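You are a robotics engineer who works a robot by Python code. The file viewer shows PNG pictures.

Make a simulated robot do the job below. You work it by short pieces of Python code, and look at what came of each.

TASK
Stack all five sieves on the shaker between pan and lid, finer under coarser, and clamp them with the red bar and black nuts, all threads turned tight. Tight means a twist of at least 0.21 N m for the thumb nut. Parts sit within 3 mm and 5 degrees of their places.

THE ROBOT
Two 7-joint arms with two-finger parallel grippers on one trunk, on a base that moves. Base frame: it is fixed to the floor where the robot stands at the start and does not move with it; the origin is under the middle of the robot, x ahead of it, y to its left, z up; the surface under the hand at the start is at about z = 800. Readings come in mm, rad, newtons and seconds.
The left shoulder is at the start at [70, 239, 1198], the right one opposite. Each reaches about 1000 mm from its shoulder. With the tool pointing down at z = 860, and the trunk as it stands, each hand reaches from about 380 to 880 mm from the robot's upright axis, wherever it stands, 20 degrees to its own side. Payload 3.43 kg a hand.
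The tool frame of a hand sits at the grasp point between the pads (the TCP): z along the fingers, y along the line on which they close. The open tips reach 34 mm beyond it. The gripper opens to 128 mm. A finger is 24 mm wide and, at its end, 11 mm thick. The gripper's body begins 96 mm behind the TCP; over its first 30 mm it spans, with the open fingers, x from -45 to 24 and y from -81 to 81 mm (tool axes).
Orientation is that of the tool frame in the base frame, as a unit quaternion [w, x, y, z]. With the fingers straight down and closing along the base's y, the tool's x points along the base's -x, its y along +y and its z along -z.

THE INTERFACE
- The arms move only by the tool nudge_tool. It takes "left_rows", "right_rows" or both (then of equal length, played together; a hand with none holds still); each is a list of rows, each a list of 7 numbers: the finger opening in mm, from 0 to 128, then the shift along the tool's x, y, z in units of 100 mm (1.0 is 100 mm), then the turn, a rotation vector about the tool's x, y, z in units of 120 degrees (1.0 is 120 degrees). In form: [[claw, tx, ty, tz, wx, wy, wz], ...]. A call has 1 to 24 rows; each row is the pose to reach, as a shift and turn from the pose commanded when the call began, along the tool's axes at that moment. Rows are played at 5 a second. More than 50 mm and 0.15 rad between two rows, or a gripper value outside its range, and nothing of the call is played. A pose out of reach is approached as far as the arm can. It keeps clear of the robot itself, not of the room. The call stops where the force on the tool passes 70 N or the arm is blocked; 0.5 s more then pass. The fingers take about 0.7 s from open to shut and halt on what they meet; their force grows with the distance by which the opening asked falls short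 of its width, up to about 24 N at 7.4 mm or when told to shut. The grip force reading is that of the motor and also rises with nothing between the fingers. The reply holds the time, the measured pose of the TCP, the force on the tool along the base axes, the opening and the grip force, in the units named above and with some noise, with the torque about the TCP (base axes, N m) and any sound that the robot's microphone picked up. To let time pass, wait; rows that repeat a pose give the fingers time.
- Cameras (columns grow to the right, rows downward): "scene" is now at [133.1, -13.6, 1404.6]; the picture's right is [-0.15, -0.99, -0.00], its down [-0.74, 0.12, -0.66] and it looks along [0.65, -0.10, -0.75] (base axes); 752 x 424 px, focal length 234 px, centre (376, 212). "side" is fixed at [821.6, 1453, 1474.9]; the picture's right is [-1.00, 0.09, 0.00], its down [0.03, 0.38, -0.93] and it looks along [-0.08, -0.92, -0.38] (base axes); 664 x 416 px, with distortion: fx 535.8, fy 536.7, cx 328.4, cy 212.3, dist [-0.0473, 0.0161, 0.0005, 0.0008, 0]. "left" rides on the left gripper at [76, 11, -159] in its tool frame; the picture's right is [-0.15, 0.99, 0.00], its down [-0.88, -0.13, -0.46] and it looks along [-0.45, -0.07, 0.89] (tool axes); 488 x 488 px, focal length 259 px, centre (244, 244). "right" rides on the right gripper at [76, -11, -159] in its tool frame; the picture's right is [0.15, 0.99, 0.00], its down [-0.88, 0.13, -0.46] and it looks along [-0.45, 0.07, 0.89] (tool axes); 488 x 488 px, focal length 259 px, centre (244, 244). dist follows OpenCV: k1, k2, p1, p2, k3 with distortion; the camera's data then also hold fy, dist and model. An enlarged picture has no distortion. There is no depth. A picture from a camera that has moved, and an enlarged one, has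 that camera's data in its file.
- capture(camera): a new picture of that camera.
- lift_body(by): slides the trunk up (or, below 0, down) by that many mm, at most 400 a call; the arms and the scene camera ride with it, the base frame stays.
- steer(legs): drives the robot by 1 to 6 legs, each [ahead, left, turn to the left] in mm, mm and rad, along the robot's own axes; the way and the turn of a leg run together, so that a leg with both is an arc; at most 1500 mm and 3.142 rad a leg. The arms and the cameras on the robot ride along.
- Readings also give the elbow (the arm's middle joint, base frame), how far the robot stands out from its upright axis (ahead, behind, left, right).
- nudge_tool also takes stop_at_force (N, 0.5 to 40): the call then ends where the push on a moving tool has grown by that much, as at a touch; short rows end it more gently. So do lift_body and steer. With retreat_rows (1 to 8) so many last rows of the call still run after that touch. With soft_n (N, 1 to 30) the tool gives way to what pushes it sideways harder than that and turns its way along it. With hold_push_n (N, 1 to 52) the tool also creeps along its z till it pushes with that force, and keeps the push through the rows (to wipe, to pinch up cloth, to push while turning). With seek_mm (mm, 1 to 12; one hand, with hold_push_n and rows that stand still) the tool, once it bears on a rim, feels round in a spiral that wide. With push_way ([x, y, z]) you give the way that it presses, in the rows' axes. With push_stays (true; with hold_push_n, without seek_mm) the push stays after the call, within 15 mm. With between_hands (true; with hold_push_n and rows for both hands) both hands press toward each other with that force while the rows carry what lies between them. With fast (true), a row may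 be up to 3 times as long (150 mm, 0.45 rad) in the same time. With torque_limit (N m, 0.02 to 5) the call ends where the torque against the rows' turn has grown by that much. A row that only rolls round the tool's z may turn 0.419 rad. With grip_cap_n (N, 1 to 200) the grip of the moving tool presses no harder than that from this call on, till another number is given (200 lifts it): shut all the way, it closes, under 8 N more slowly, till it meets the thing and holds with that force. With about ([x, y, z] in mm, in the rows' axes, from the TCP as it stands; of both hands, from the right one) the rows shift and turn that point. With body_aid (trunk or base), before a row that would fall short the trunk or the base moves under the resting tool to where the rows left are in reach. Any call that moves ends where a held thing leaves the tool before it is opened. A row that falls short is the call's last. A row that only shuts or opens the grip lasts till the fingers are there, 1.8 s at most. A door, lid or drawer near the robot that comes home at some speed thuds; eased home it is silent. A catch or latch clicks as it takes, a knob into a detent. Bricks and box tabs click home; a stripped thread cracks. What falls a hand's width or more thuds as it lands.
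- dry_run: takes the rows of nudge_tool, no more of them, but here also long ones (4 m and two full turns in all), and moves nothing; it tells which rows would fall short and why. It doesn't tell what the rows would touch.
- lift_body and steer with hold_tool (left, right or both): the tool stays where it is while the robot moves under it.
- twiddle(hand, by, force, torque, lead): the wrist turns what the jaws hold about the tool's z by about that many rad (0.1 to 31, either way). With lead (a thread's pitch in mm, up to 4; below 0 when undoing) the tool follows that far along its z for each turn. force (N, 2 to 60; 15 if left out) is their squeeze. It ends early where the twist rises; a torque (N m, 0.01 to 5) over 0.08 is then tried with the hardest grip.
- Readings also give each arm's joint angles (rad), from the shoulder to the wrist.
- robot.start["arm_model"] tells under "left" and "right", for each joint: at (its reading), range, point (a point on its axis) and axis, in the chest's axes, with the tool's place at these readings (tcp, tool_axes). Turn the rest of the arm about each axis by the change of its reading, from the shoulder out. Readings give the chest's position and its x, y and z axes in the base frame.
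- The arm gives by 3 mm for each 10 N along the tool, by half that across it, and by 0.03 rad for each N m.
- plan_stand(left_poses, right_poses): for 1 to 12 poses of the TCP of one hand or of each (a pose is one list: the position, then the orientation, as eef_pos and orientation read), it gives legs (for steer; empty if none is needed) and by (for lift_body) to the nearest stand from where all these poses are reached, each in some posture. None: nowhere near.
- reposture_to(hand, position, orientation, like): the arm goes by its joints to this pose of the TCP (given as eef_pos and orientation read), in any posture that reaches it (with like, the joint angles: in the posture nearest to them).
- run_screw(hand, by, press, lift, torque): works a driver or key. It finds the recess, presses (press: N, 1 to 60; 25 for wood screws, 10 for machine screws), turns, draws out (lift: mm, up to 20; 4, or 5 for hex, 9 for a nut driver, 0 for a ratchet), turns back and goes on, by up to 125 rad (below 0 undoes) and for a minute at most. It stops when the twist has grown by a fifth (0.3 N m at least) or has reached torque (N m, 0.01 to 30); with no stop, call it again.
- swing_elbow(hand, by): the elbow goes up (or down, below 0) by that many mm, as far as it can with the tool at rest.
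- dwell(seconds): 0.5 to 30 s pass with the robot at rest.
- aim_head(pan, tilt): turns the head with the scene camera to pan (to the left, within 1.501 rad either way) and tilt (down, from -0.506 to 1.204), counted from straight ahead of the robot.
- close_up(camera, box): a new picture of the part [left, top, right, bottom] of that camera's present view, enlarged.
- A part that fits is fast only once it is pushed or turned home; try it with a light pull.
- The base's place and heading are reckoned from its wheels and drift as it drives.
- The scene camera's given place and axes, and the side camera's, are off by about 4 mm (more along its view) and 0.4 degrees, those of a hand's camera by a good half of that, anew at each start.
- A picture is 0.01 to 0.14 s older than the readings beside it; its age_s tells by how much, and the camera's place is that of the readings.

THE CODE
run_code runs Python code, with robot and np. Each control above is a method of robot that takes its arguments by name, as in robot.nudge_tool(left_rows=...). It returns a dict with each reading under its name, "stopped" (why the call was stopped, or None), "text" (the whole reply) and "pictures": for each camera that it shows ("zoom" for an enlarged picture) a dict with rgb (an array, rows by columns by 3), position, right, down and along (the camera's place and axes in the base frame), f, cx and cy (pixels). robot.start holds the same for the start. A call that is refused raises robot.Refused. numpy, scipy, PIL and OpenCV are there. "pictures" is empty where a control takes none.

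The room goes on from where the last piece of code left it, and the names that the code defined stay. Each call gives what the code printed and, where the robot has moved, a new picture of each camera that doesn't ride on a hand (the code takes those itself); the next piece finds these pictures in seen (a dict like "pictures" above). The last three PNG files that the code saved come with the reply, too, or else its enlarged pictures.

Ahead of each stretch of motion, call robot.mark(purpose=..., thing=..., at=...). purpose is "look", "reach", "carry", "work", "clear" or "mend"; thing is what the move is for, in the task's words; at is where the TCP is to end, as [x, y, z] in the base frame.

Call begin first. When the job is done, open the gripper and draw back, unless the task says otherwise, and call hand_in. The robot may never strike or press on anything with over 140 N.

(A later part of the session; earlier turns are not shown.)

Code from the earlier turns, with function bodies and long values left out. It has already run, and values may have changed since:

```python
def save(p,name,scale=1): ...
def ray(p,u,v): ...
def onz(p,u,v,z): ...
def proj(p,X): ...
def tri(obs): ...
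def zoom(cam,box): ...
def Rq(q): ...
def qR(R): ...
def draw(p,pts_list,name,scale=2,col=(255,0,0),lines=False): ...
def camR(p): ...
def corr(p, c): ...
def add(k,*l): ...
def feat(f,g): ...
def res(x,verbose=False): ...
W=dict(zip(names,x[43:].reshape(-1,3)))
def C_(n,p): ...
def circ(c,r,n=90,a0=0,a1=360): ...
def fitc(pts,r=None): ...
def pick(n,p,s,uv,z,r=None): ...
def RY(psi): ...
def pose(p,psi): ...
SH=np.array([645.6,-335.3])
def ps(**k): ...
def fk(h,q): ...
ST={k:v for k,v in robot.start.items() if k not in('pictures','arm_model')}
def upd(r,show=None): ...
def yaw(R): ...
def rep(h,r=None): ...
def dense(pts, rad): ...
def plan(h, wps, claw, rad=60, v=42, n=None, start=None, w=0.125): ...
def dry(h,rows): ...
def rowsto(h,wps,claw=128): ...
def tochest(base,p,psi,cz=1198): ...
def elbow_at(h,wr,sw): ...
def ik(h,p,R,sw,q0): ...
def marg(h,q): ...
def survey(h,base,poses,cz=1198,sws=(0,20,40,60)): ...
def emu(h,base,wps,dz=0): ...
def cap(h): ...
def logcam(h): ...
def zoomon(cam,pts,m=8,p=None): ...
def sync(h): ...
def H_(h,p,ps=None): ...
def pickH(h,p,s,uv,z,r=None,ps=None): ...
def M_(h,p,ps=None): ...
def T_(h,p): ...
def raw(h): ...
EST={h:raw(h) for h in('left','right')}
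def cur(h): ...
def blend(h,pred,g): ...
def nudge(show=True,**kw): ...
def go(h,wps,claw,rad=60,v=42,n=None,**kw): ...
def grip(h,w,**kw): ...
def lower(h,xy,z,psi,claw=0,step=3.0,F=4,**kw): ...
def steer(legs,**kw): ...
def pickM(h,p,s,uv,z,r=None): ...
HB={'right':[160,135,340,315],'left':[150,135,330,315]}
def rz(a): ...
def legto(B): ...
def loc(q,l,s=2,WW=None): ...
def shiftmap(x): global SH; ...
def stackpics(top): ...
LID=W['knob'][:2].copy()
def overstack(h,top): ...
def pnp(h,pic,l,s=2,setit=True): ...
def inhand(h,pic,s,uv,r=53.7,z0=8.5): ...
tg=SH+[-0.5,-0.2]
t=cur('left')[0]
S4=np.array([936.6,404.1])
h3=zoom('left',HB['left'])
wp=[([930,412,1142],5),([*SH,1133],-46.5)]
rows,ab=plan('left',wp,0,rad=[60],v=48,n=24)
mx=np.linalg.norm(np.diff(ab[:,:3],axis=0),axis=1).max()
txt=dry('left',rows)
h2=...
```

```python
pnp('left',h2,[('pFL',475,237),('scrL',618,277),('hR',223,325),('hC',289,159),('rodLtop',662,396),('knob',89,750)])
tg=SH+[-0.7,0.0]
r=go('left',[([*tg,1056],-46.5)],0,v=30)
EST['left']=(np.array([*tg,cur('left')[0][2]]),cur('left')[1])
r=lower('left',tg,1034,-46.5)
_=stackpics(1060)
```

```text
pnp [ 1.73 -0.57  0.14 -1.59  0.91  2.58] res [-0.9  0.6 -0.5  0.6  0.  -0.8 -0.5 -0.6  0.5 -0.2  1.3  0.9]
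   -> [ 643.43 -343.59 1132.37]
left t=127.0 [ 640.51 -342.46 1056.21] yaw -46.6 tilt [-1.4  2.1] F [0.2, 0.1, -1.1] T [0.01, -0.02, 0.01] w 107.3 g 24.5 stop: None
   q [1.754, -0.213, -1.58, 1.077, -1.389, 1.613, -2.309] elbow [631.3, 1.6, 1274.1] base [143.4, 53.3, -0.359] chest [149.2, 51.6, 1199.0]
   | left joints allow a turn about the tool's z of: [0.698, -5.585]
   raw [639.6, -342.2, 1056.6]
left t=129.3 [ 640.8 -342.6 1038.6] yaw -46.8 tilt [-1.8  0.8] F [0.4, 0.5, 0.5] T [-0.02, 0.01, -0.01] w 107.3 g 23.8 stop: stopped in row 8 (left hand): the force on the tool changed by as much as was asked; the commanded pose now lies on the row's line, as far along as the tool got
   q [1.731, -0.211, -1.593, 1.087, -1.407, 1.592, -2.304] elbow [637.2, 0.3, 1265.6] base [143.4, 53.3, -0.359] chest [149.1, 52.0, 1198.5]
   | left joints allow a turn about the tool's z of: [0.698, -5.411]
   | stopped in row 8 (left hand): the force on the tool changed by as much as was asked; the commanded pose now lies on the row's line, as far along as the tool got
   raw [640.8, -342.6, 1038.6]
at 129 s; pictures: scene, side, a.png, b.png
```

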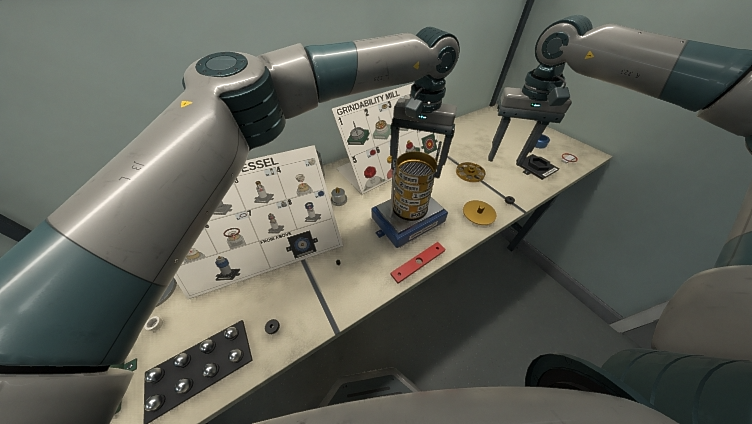

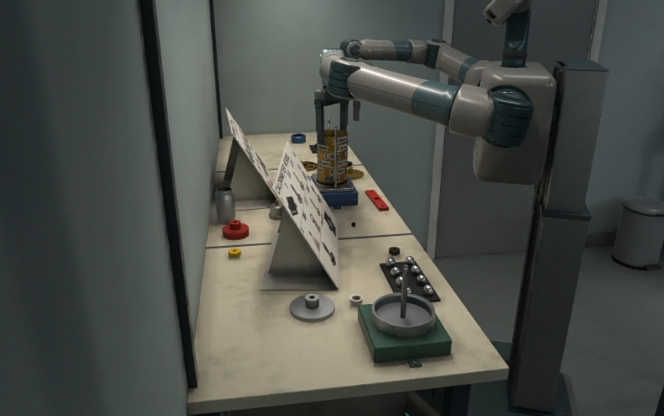

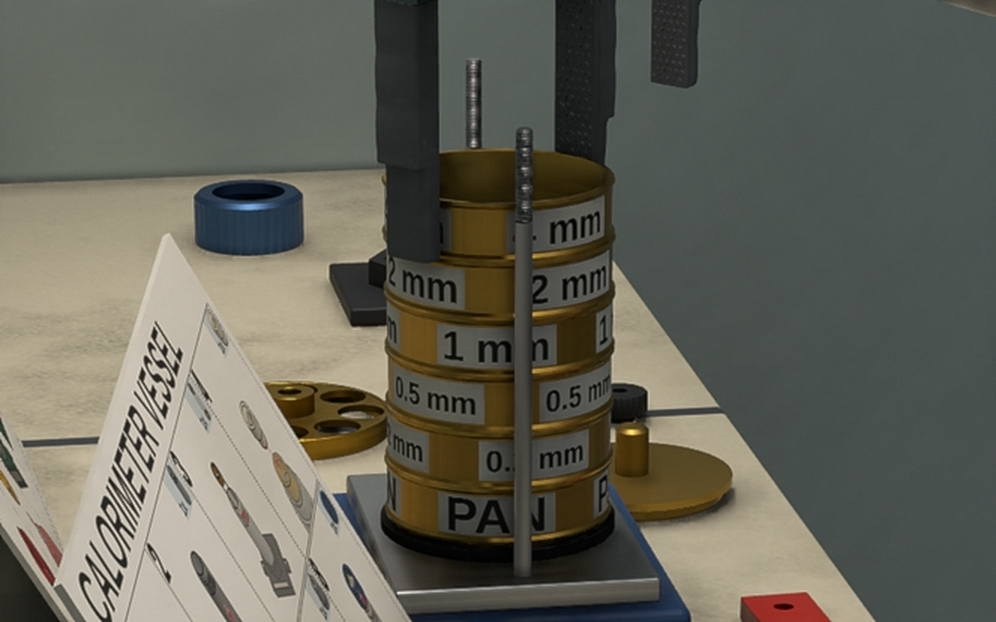

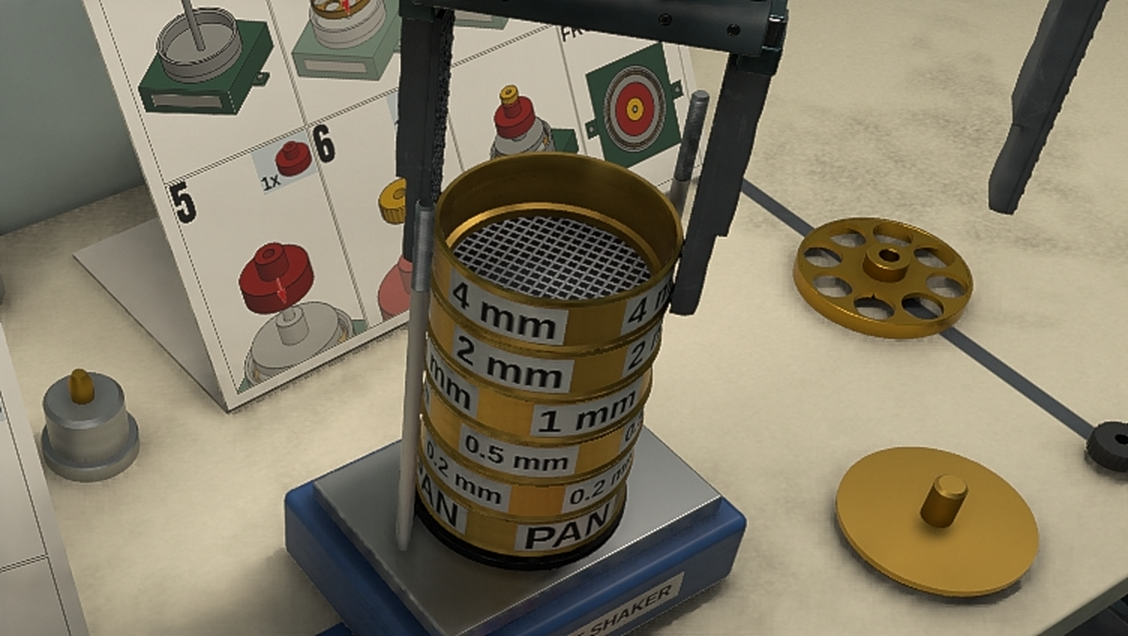

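```python
robot.mark(purpose='clear',thing='4 mm sieve',at=[575,-50,1138])
r=grip('left',124)
r=upd(robot.lift_body(by=100))
for h in EST: blend(h,(EST[h][0]+[0,0,100],EST[h][1]),0.7); rep(h)
wp=[([575,-50,1138],-40)]
rows,ab=plan('left',wp,(124,56),v=42); txt=dry('left',rows); print(txt)
if 'every row' in txt: r=nudge(left_rows=rows)
p=cap('right')
y3=zoomon('right',np.vstack([circ(W['nut2'],20),circ([*LID,810],55)]),p=p); draw(M_('right',y3),[circ(W['nut2'],15.6,24),circ(W['knob'],7.5,12),circ([*LID,810],54.3,40),W['nut2']],'c.png')
_=stackpics(1060)
```

```text
left t=129.8 [ 640.69 -342.5  1038.53] yaw -46.8 tilt [-2.2  1.7] F [0.9, -0.2, -0.8] T [0.06, 0.0, 0.0] w 124.6 g 0.1 stop: None
   q [1.731, -0.211, -1.595, 1.089, -1.407, 1.592, -2.302] elbow [637.2, 0.3, 1265.6] base [143.4, 53.3, -0.359] chest [149.3, 51.9, 1198.6]
   | left joints allow a turn about the tool's z of: [0.698, -5.411]
   raw [640.5, -342.3, 1038.4]
left t=131.8 [ 639.58 -342.36 1138.23] yaw -46.8 tilt [2.5 0.7] F [-0.2, -0.7, -0.8] T [-0.01, 0.0, 0.04] w 124.6 g 0.1 stop: None
   q [1.737, -0.209, -1.595, 1.096, -1.408, 1.59, -2.297] elbow [633.5, 0.1, 1366.9] base [143.4, 53.3, -0.359] chest [149.2, 50.8, 1297.0]
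right t=131.8 [ 546.55 -568.05 1149.71] yaw -46.1 tilt [-0.4 -6.8] F [-0.1, 0.1, -0.2] T [0.02, -0.01, 0.02] w 60.6 g 0.1 stop: None
   q [1.883, 1.077, -1.765, 1.682, -1.428, 1.635, -2.1] elbow [209.2, -611.0, 1361.9] base [143.4, 53.3, -0.359] chest [149.2, 50.8, 1297.0]
every row is in reach
left t=134.4 [ 574.44  -50.31 1138.21] yaw -40.0 tilt [ 0.2 -1.6] F [0.5, 0.3, -0.3] T [0.01, 0.01, 0.04] w 56.4 g 0.1 stop: None
   q [1.773, 0.431, -1.564, 2.194, -1.375, 1.534, -1.723] elbow [716.1, 257.5, 1382.3] base [143.4, 53.3, -0.359] chest [148.7, 52.2, 1298.9]
   | left joints allow a turn about the tool's z of: [1.222, -5.411]
   raw [573.4, -50.9, 1138.6]
at 134 s; pictures: scene, side, c.png, a.png, b.png
```

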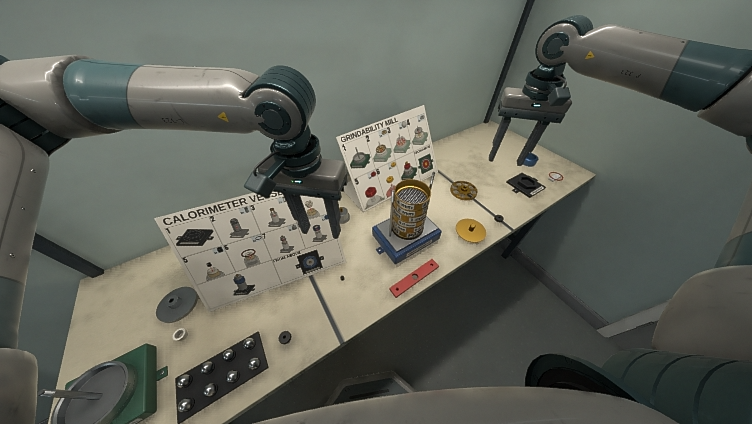

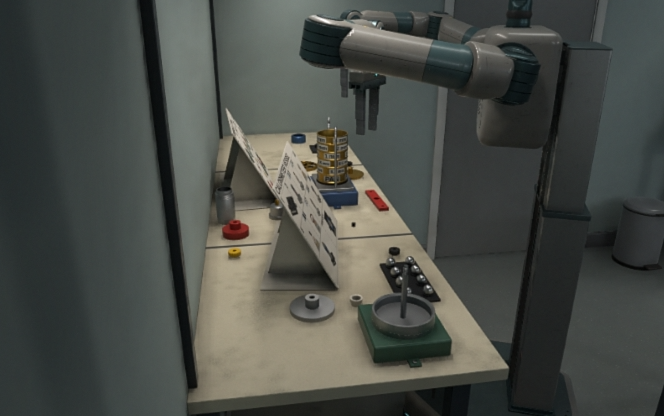

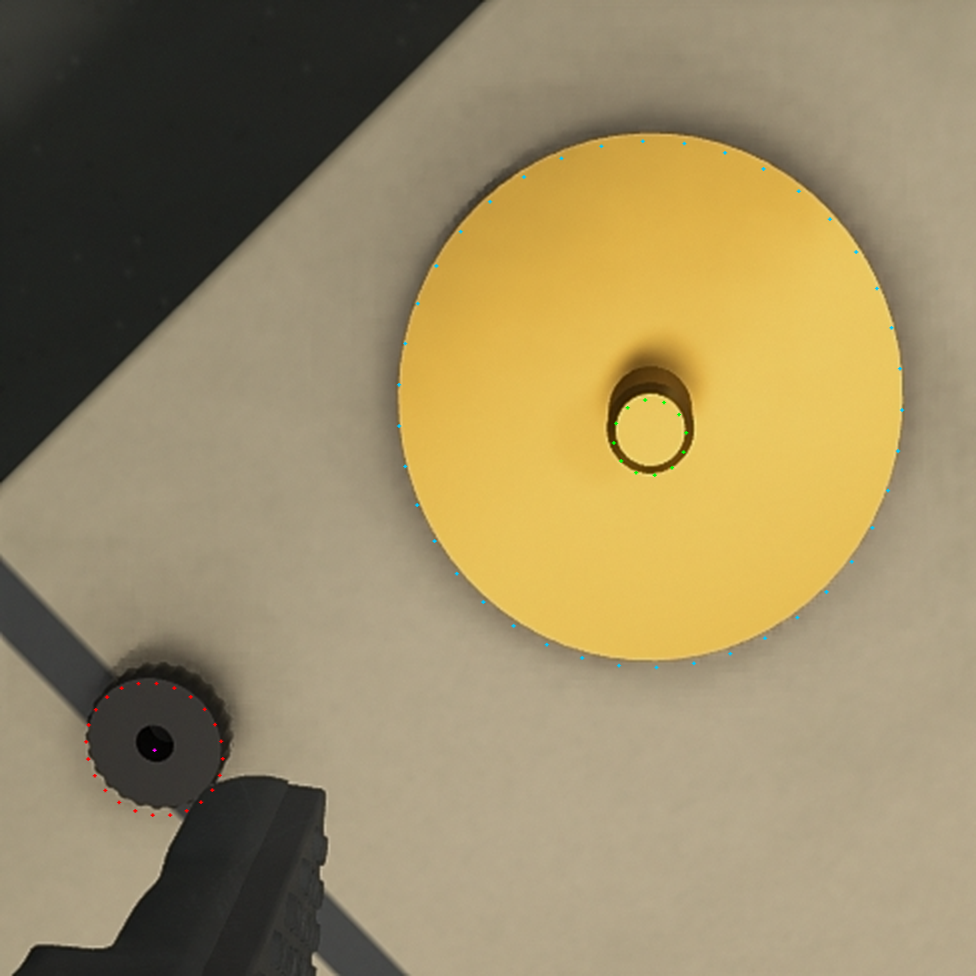

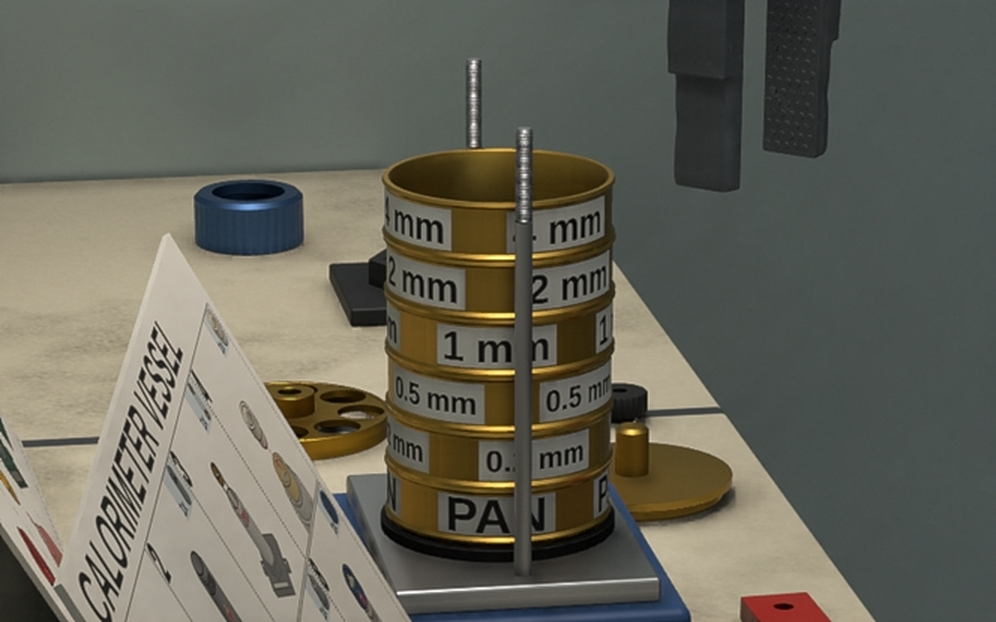

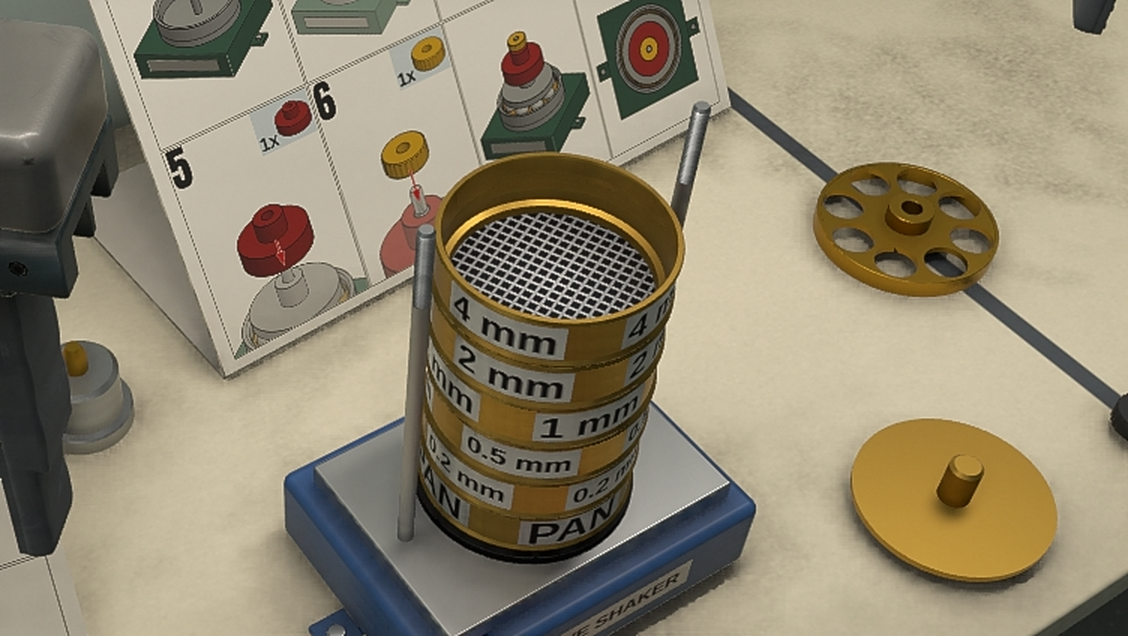

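```python
c,e=pickM('right',y3,2,[(398,396),(650,132),(903,396),(650,660)],810); print(c)
LID=(c[:2]*2+LID)/3
robot.mark(purpose='reach',thing='lid',at=[float(LID[0]),float(LID[1]),848])
r=go('right',[([*LID,848],-46.5)],(60,44),v=40)
h3=zoom('right',HB['right']); draw(T_('right',h3),[circ([0,0,38],54.3,40),circ([0,0,12.3],7.5,12)],'a.png',1.5)
```

```text
[ 543.57 -565.91   54.31]
right t=137.0 [ 543.38 -566.25  847.96] yaw -46.4 tilt [-0.6  0.3] F [0.0, -0.1, -0.1] T [-0.01, -0.02, 0.02] w 43.3 g 0.1 stop: None
   q [1.405, 0.998, -1.913, 1.557, -1.667, 1.087, -2.096] elbow [240.3, -604.9, 1245.6] base [143.4, 53.3, -0.359] chest [148.7, 52.8, 1298.4]
   | right joints allow a turn about the tool's z of: [5.061, -0.873]
   raw [542.2, -566.2, 847.9]
at 137 s; pictures: scene, side, a.png
```

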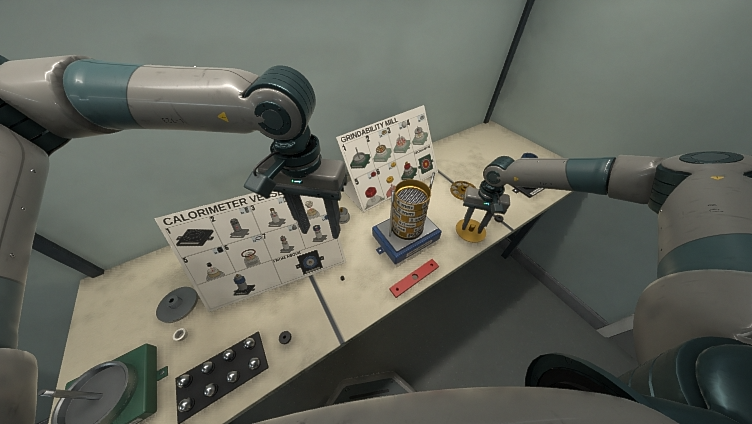

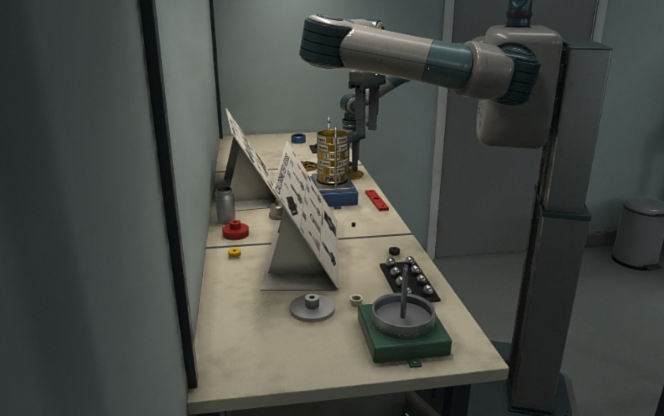

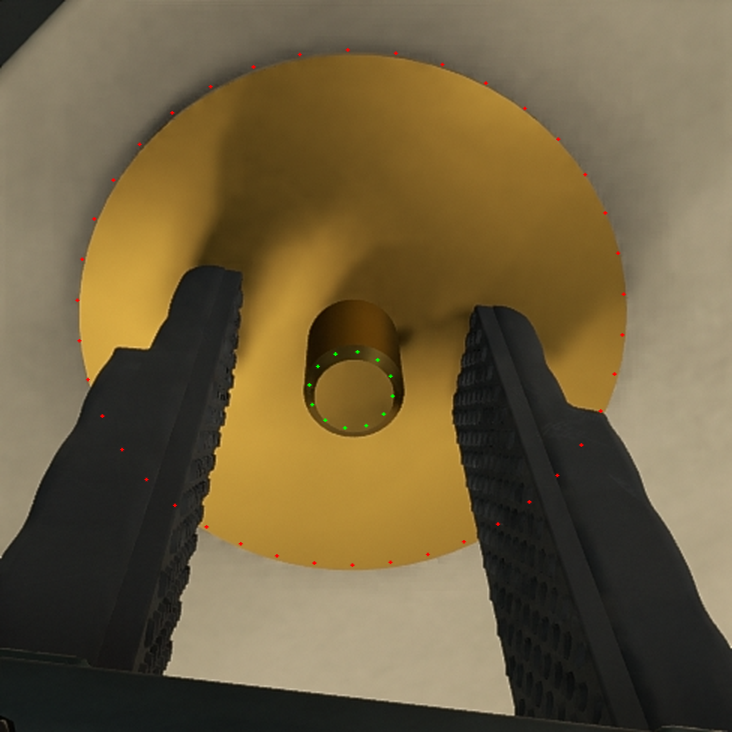

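```python
wp=[([LID[0]+5,LID[1]+10,1145],-46.5),([*SH,1135],-46.5)]
rows,ab=plan('right',wp,0,rad=90,v=38); txt=dry('right',rows); print(txt); print(ab[5:])
r=grip('right',0)
if 'every row' in txt and 13<ST['right_grip_width']<20:
    robot.mark(purpose='carry',thing='lid',at=[float(SH[0]),float(SH[1]),1072])
    r=go('right',wp,0,rad=90,v=38)
    h2=overstack('right',1030.5)
    h3=zoom('right',HB['right']); draw(T_('right',h3),[circ([-0.9,0,38],54.3,40),circ([-0.9,0,12.3],7.5,12)],'a.png',1.5)
```

```text
every row is in reach
[[ 546.74 -560.3  1025.08  -46.45]
 [ 547.45 -559.03 1060.5   -46.47]
 [ 550.44 -552.49 1095.07  -46.48]
 [ 558.56 -534.07 1123.77  -46.5 ]
 [ 571.28 -504.9  1138.61  -46.5 ]
 [ 585.33 -472.56 1141.08  -46.5 ]
 [ 599.42 -440.07 1139.56  -46.5 ]
 [ 613.51 -407.58 1138.04  -46.5 ]
 [ 627.61 -375.09 1136.52  -46.5 ]
 [ 638.18 -350.72 1135.38  -46.5 ]
 [ 641.7  -342.6  1135.    -46.5 ]]
right t=137.5 [ 543.   -566.2   847.98] yaw -46.3 tilt [-1.4  1.4] F [0.3, 0.2, -0.8] T [-0.01, -0.01, -0.05] w 17.0 g 23.3 stop: None
   q [1.405, 0.998, -1.913, 1.557, -1.665, 1.089, -2.094] elbow [243.6, -603.4, 1244.0] base [143.4, 53.3, -0.359] chest [148.8, 52.7, 1298.3]
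   | right joints allow a turn about the tool's z of: [5.061, -0.873]
   raw [542.3, -566.1, 848.0]
right t=141.2 [ 641.88 -342.36 1135.11] yaw -46.6 tilt [ 0.4 -0.9] F [-0.1, 1.0, -1.1] T [0.0, -0.02, 0.02] w 16.8 g 24.3 stop: None
   q [1.819, 0.675, -1.726, 1.785, -1.388, 1.531, -1.593] elbow [365.3, -539.9, 1378.5] base [143.4, 53.3, -0.359] chest [151.0, 53.9, 1299.6]
   | right joints allow a turn about the tool's z of: [4.887, -1.396]
   raw [642.2, -341.9, 1135.3]
at 141 s; pictures: scene, side, c.png, a.png
```

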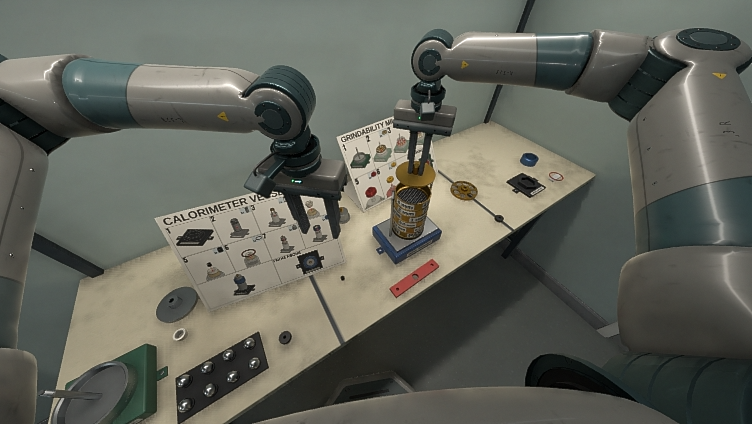

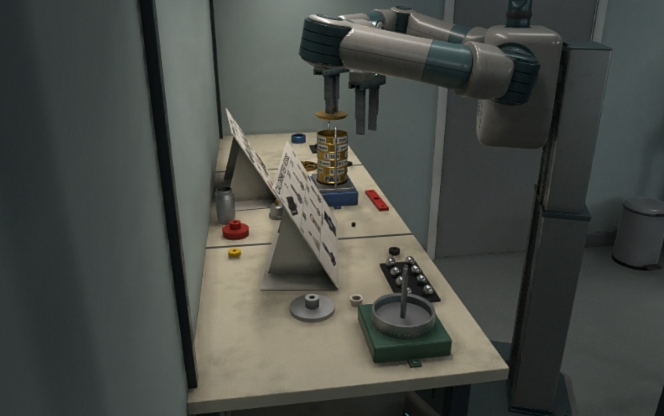

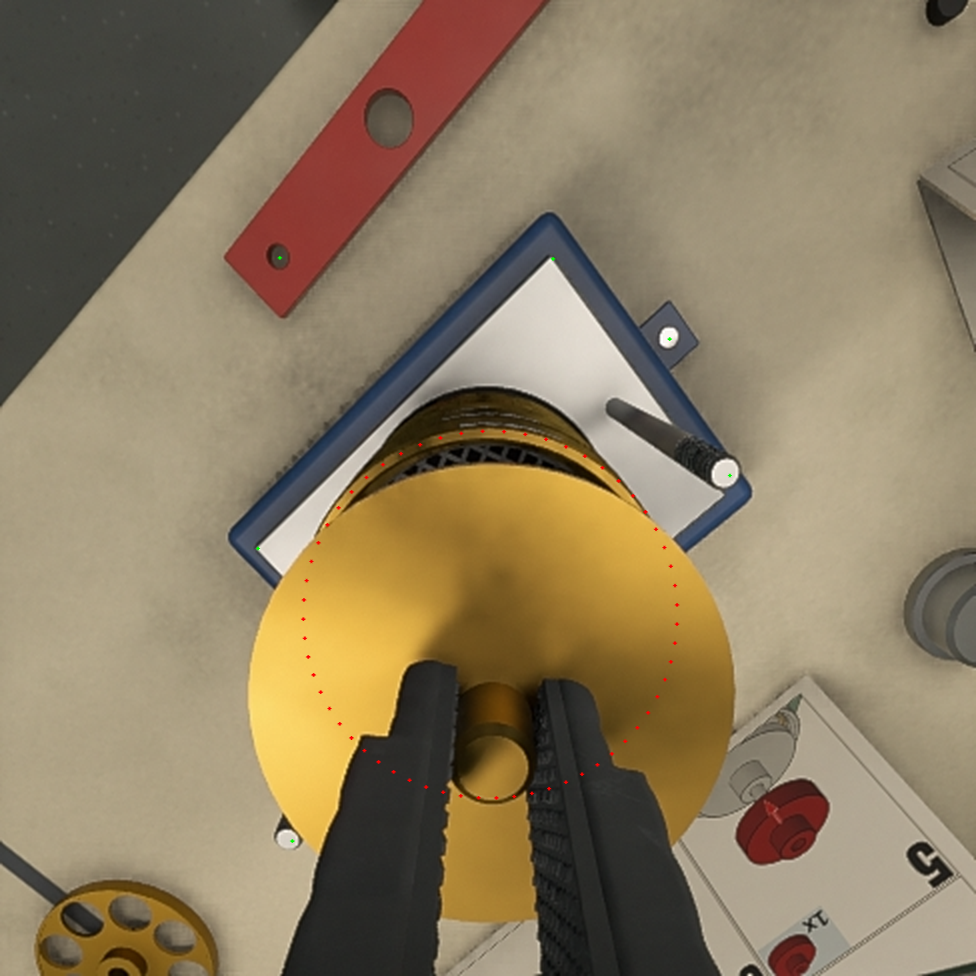

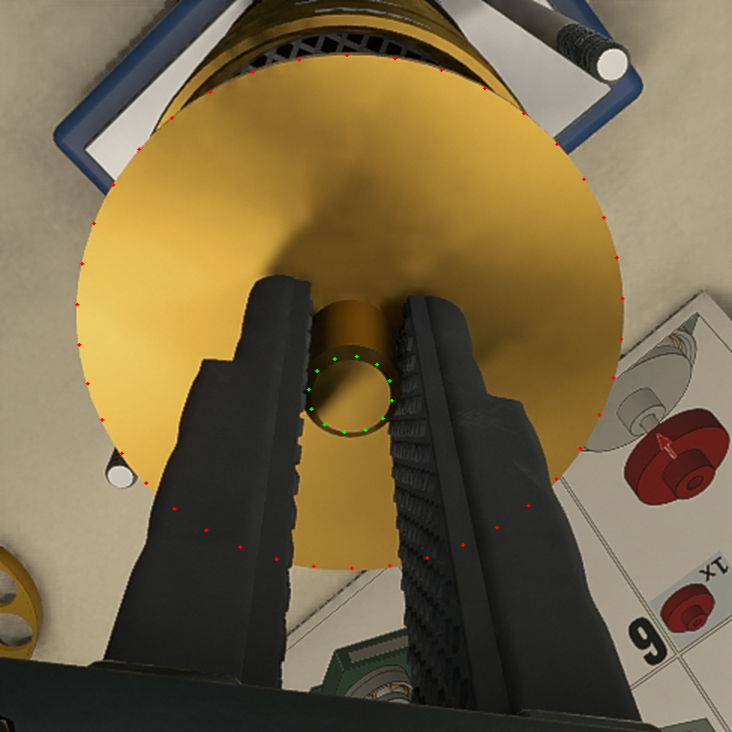

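```python
q=H_('right',h2)
rl=onz(q,724.5/2,472/2,1069.1);rr=onz(q,287/2,839/2,1069.1); print(rl,rr,(rl+rr)/2,np.linalg.norm(rl-rr),np.degrees(np.arctan2(rr[0]-rl[0],rl[1]-rr[1])))
print('rim',pickH('right',h2,2,[(314,537),(490,429),(649,515),(385,460),(590,453)],1030.5,53.7)[0])
LIDVIEW=(h2,cur('right'))
pnp('right',h2,[('pFL',551,257),('pFR',257,548),('scrL',668.5,337),('hR',278,256),('hC',389,118),('rodLtop',724.5,472),('rodRtop',287,839)])
q=H_('right',h2)
rl=onz(q,724.5/2,472/2,1069.1);rr=onz(q,287/2,839/2,1069.1); print(rl,rr,(rl+rr)/2,np.linalg.norm(rl-rr),np.degrees(np.arctan2(rr[0]-rl[0],rl[1]-rr[1])))
c=pickH('right',h2,2,[(314,537),(490,429),(649,515)],1030.5,53.7)[0]; print('rim',c)
tg=(rl[:2]+rr[:2])/2-(RY(-46.5)@[-1.0,0,0])[:2]+[-0.2,0.1]
r=go('right',[([*tg,1089],-46.5)],0,v=25)
EST['right']=(np.array([*tg,cur('right')[0][2]]),cur('right')[1])
r=lower('right',tg,1067,-46.5)
_=stackpics(1060)
```

```text
[ 636.54 -270.84 1069.1 ] [ 644.17 -415.63 1069.1 ] [ 640.36 -343.23 1069.1 ] 144.98713430563384 3.0159754413959456
rim [ 640.82 -342.28   32.68]
pnp [ 1.41  0.63 -0.08 -1.25  1.3  -0.42] res [-0.  -0.  -0.6 -0.6 -0.2  0.3 -0.1  0.2 -0.1 -0.   0.2  0.2  0.4 -0.1]
   -> [ 643.28 -341.72 1135.02]
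[ 637.85 -270.31 1069.1 ] [ 645.47 -415.08 1069.1 ] [ 641.66 -342.69 1069.1 ] 144.97513956254272 3.0090806834330497
rim [ 641.56 -342.21   36.66]
right t=142.4 [ 639.98 -341.56 1089.21] yaw -46.6 tilt [ 1.3 -0.6] F [0.4, 0.1, -1.7] T [0.0, 0.01, 0.01] w 16.8 g 24.2 stop: None
   q [1.763, 0.681, -1.768, 1.808, -1.449, 1.463, -1.58] elbow [365.1, -544.1, 1359.4] base [143.4, 53.3, -0.359] chest [151.1, 53.9, 1299.7]
   | right joints allow a turn about the tool's z of: [4.712, -1.396]
   raw [638.5, -341.0, 1089.6]
right t=144.6 [ 640.  -341.8 1071.6] yaw -46.7 tilt [ 1.8 -0.8] F [0.0, 0.8, 0.3] T [0.04, -0.01, 0.03] w 16.8 g 24.1 stop: stopped in row 8 (right hand): the force on the tool changed by as much as was asked; the commanded pose now lies on the row's line, as far along as the tool got
   q [1.735, 0.682, -1.775, 1.81, -1.473, 1.443, -1.576] elbow [367.3, -541.8, 1350.2] base [143.4, 53.3, -0.359] chest [151.1, 54.0, 1299.6]
   | right joints allow a turn about the tool's z of: [4.538, -1.396]
   | stopped in row 8 (right hand): the force on the tool changed by as much as was asked; the commanded pose now lies on the row's line, as far along as the tool got
   raw [640.0, -341.8, 1071.6]
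at 145 s; pictures: scene, side, a.png, b.png
```

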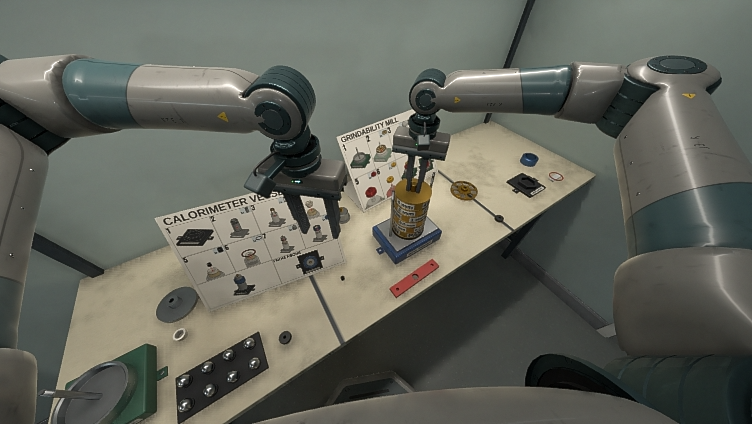

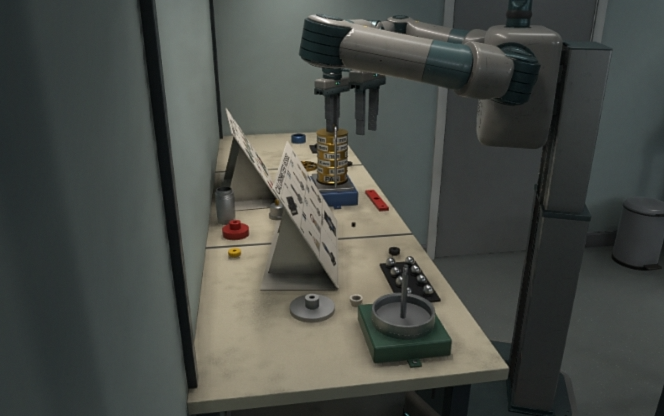

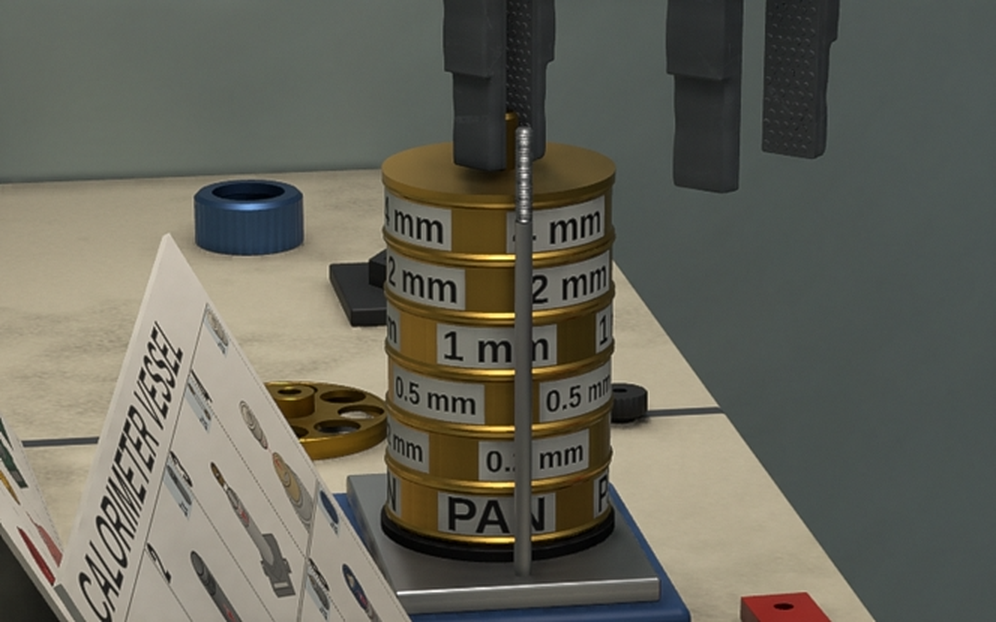

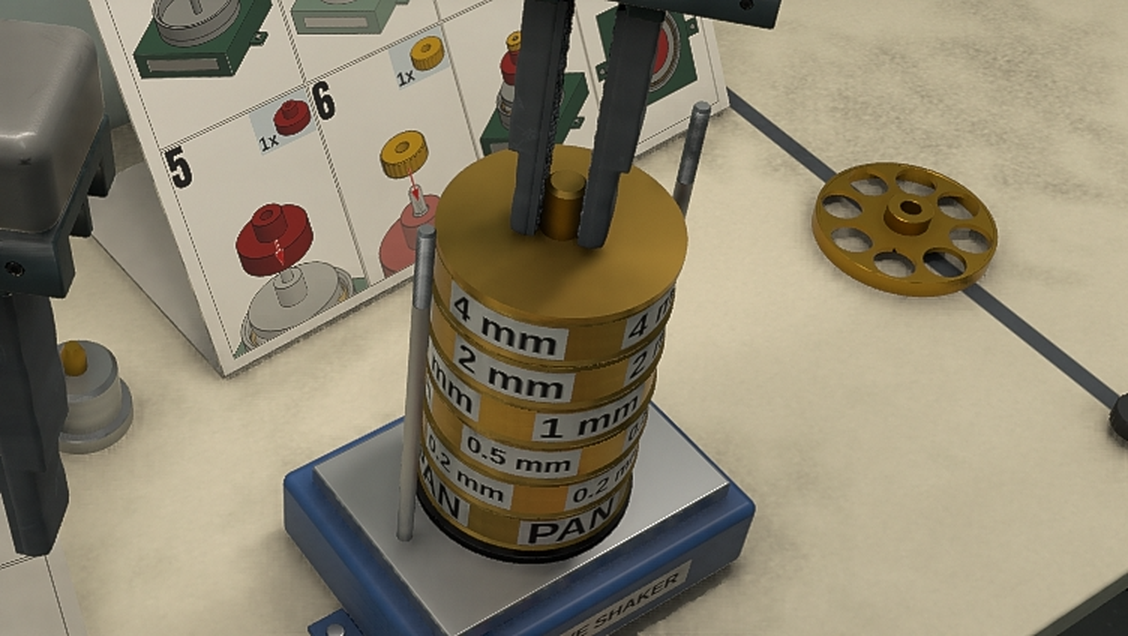

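```python
d=W['hL']-W['hR']; ybar=np.degrees(np.arctan2(-d[0],d[1]))-90; BAR=W['hC'][:2]+[-1.2,-0.2]; print(BAR,ybar)
t=cur('right')[0]
wp=[([t[0],t[1],1118],-48),([497,-300,1105],-72),([*BAR,960],ybar),([*BAR,835.8],ybar)]
rows,ab=plan('right',wp,58,rad=[20,60,40],v=38); txt=dry('right',rows); print(txt); print(ab)
print(dry('right',rowsto('right',wp+[([*BAR,1130],ybar),([*SH,1125],-87),([*SH,1068],-87)],58)))
if 'every row' in txt:
    robot.mark(purpose='clear',thing='lid',at=[float(t[0]),float(t[1]),1118])
    r=grip('right',58)
    robot.mark(purpose='reach',thing='red bar',at=[float(BAR[0]),float(BAR[1]),836])
    r=go('right',wp,58,rad=[20,60,40],v=38)
    def barpts(x0,y0,z): return [np.vstack([circ([x0+a,y0,z],r,16) for a,r in((72.2,5.2),(0,10.6),(-72.2,5.2))]),np.array([[x0+a,y0+b,z] for a in np.linspace(-90,90,19) for b in(-16.8,16.8)])]
    h3=zoom('right',[130,80,370,320]); draw(T_('right',h3),barpts(0,0,25.8),'a.png',2)
    s2=zoomon('side',circ([496,-273,815],50),m=10); save(s2,'b.png',1.5)
```

```text
[ 491.9  -278.66] -84.25421585809418
every row is in reach
[[ 640.   -341.8  1080.91  -46.94]
 [ 638.05 -341.23 1108.56  -47.75]
 [ 609.96 -333.02 1115.27  -53.04]
 [ 574.35 -322.61 1112.03  -59.02]
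 [ 538.94 -312.09 1107.57  -65.16]
 [ 510.38 -301.82 1090.97  -72.1 ]
 [ 496.08 -293.32 1058.22  -75.9 ]
 [ 494.06 -287.71 1021.48  -79.06]
 [ 492.82 -282.5   984.62  -82.19]
 [ 492.07 -279.35  947.53  -84.25]
 [ 491.9  -278.66  910.29  -84.25]
 [ 491.9  -278.66  873.05  -84.25]
 [ 491.9  -278.66  845.11  -84.25]
 [ 491.9  -278.66  835.8   -84.25]]
every row is in reach
right t=145.3 [ 640.14 -341.8  1071.57] yaw -46.7 tilt [ 1.2 -0.5] F [0.4, -0.9, -0.3] T [0.01, -0.02, 0.02] w 58.3 g 0.0 stop: None
   q [1.735, 0.681, -1.773, 1.808, -1.471, 1.443, -1.578] elbow [367.3, -543.2, 1349.2] base [143.4, 53.3, -0.359] chest [151.0, 53.9, 1299.7]
   | right joints allow a turn about the tool's z of: [4.538, -1.396]
   raw [640.4, -341.8, 1071.5]
right t=148.5 [ 491.2  -278.75  836.08] yaw -84.2 tilt [-0. -0.] F [1.1, 0.5, -0.5] T [0.02, 0.01, 0.03] w 58.3 g 0.1 stop: None
   q [1.351, 0.719, -2.004, 2.138, -2.053, 1.196, -0.482] elbow [346.5, -551.2, 1212.0] base [143.4, 53.3, -0.359] chest [150.1, 53.8, 1300.2]
   | right joints allow a turn about the tool's z of: [4.014, -2.793]
   raw [489.9, -278.9, 836.6]
at 149 s; pictures: scene, side, a.png, b.png
```

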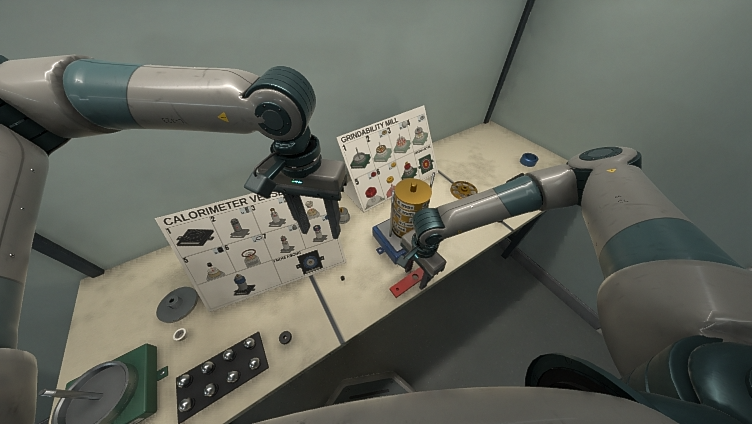

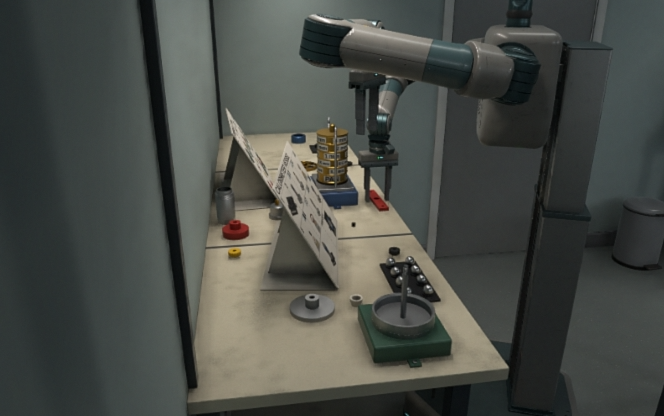

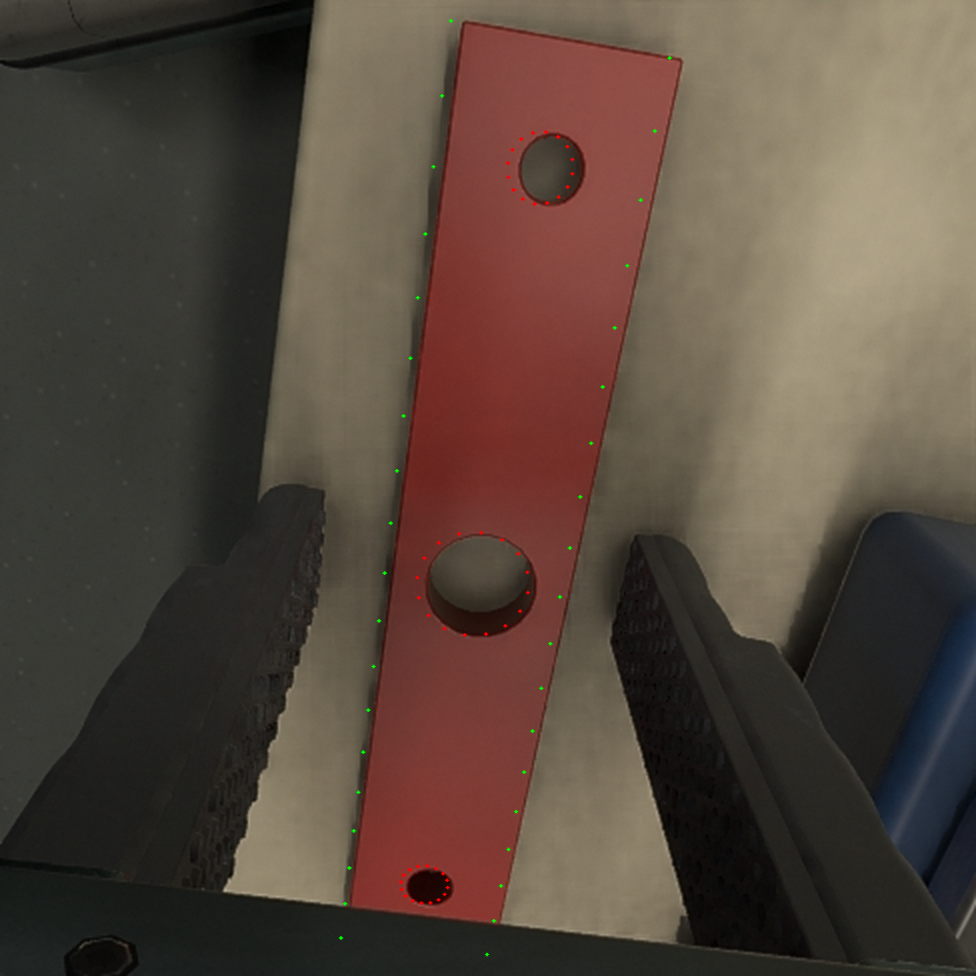

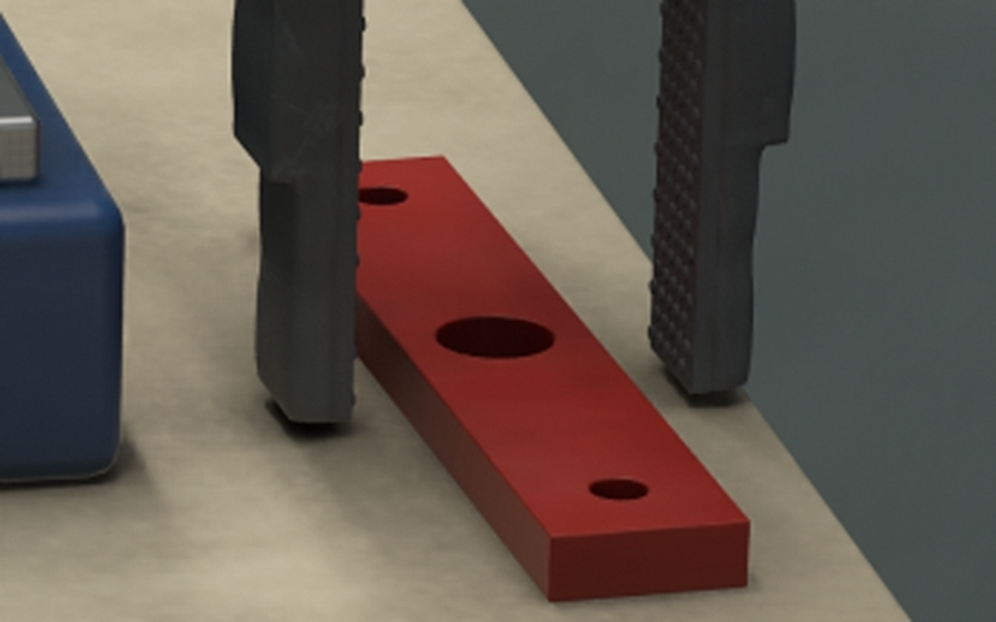

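```python
r=grip('right',0)
h3=zoom('right',[130,80,370,320]); draw(T_('right',h3),barpts(0,0,25.8),'a.png',1.5)
wp=[([497,-281,1135],-85),([*SH,1124],-87.0)]
rows,ab=plan('right',wp,0,rad=65,v=34); print(ab[6:])
if 30<ST['right_grip_width']<36:
    robot.mark(purpose='carry',thing='red bar',at=[float(SH[0]),float(SH[1]),1072])
    r=go('right',wp,0,rad=65,v=34)
    h4=zoom('right',[130,80,370,320]); draw(T_('right',h4),barpts(0,0,25.8),'b.png',2)
    h2=overstack('right',1034)
```

```text
right t=149.1 [ 490.78 -278.8   836.26] yaw -84.2 tilt [-0. -0.] F [0.0, 0.1, -0.1] T [-0.04, -0.03, 0.03] w 33.7 g 24.1 stop: None
   q [1.351, 0.719, -2.002, 2.138, -2.053, 1.196, -0.483] elbow [348.3, -551.5, 1211.7] base [143.4, 53.3, -0.357] chest [150.1, 53.9, 1300.2]
   | right joints allow a turn about the tool's z of: [4.014, -2.793]
   raw [490.0, -278.9, 836.6]
[[ 494.92 -280.26 1034.95  -84.73]
 [ 495.61 -280.51 1068.07  -84.82]
 [ 500.8  -282.67 1100.51  -84.93]
 [ 520.85 -291.17 1124.48  -85.27]
 [ 550.48 -303.77 1130.75  -85.74]
 [ 580.9  -316.72 1128.62  -86.16]
 [ 611.3  -329.66 1126.31  -86.58]
 [ 634.1  -339.36 1124.58  -86.89]
 [ 641.7  -342.6  1124.    -87.  ]]
right t=152.5 [ 641.81 -342.36 1124.21] yaw -86.9 tilt [-1.  1.] F [0.3, 0.2, -2.5] T [-0.02, 0.01, -0.01] w 33.8 g 24.0 stop: None
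   q [1.817, 0.677, -1.754, 1.787, -1.389, 1.503, -0.895] elbow [367.5, -539.4, 1380.5] base [143.4, 53.3, -0.359] chest [150.0, 53.8, 1300.4]
   | right joints allow a turn about the tool's z of: [4.189, -2.094]
   raw [642.0, -341.9, 1124.6]
at 153 s; pictures: scene, side, a.png, b.png, c.png
```

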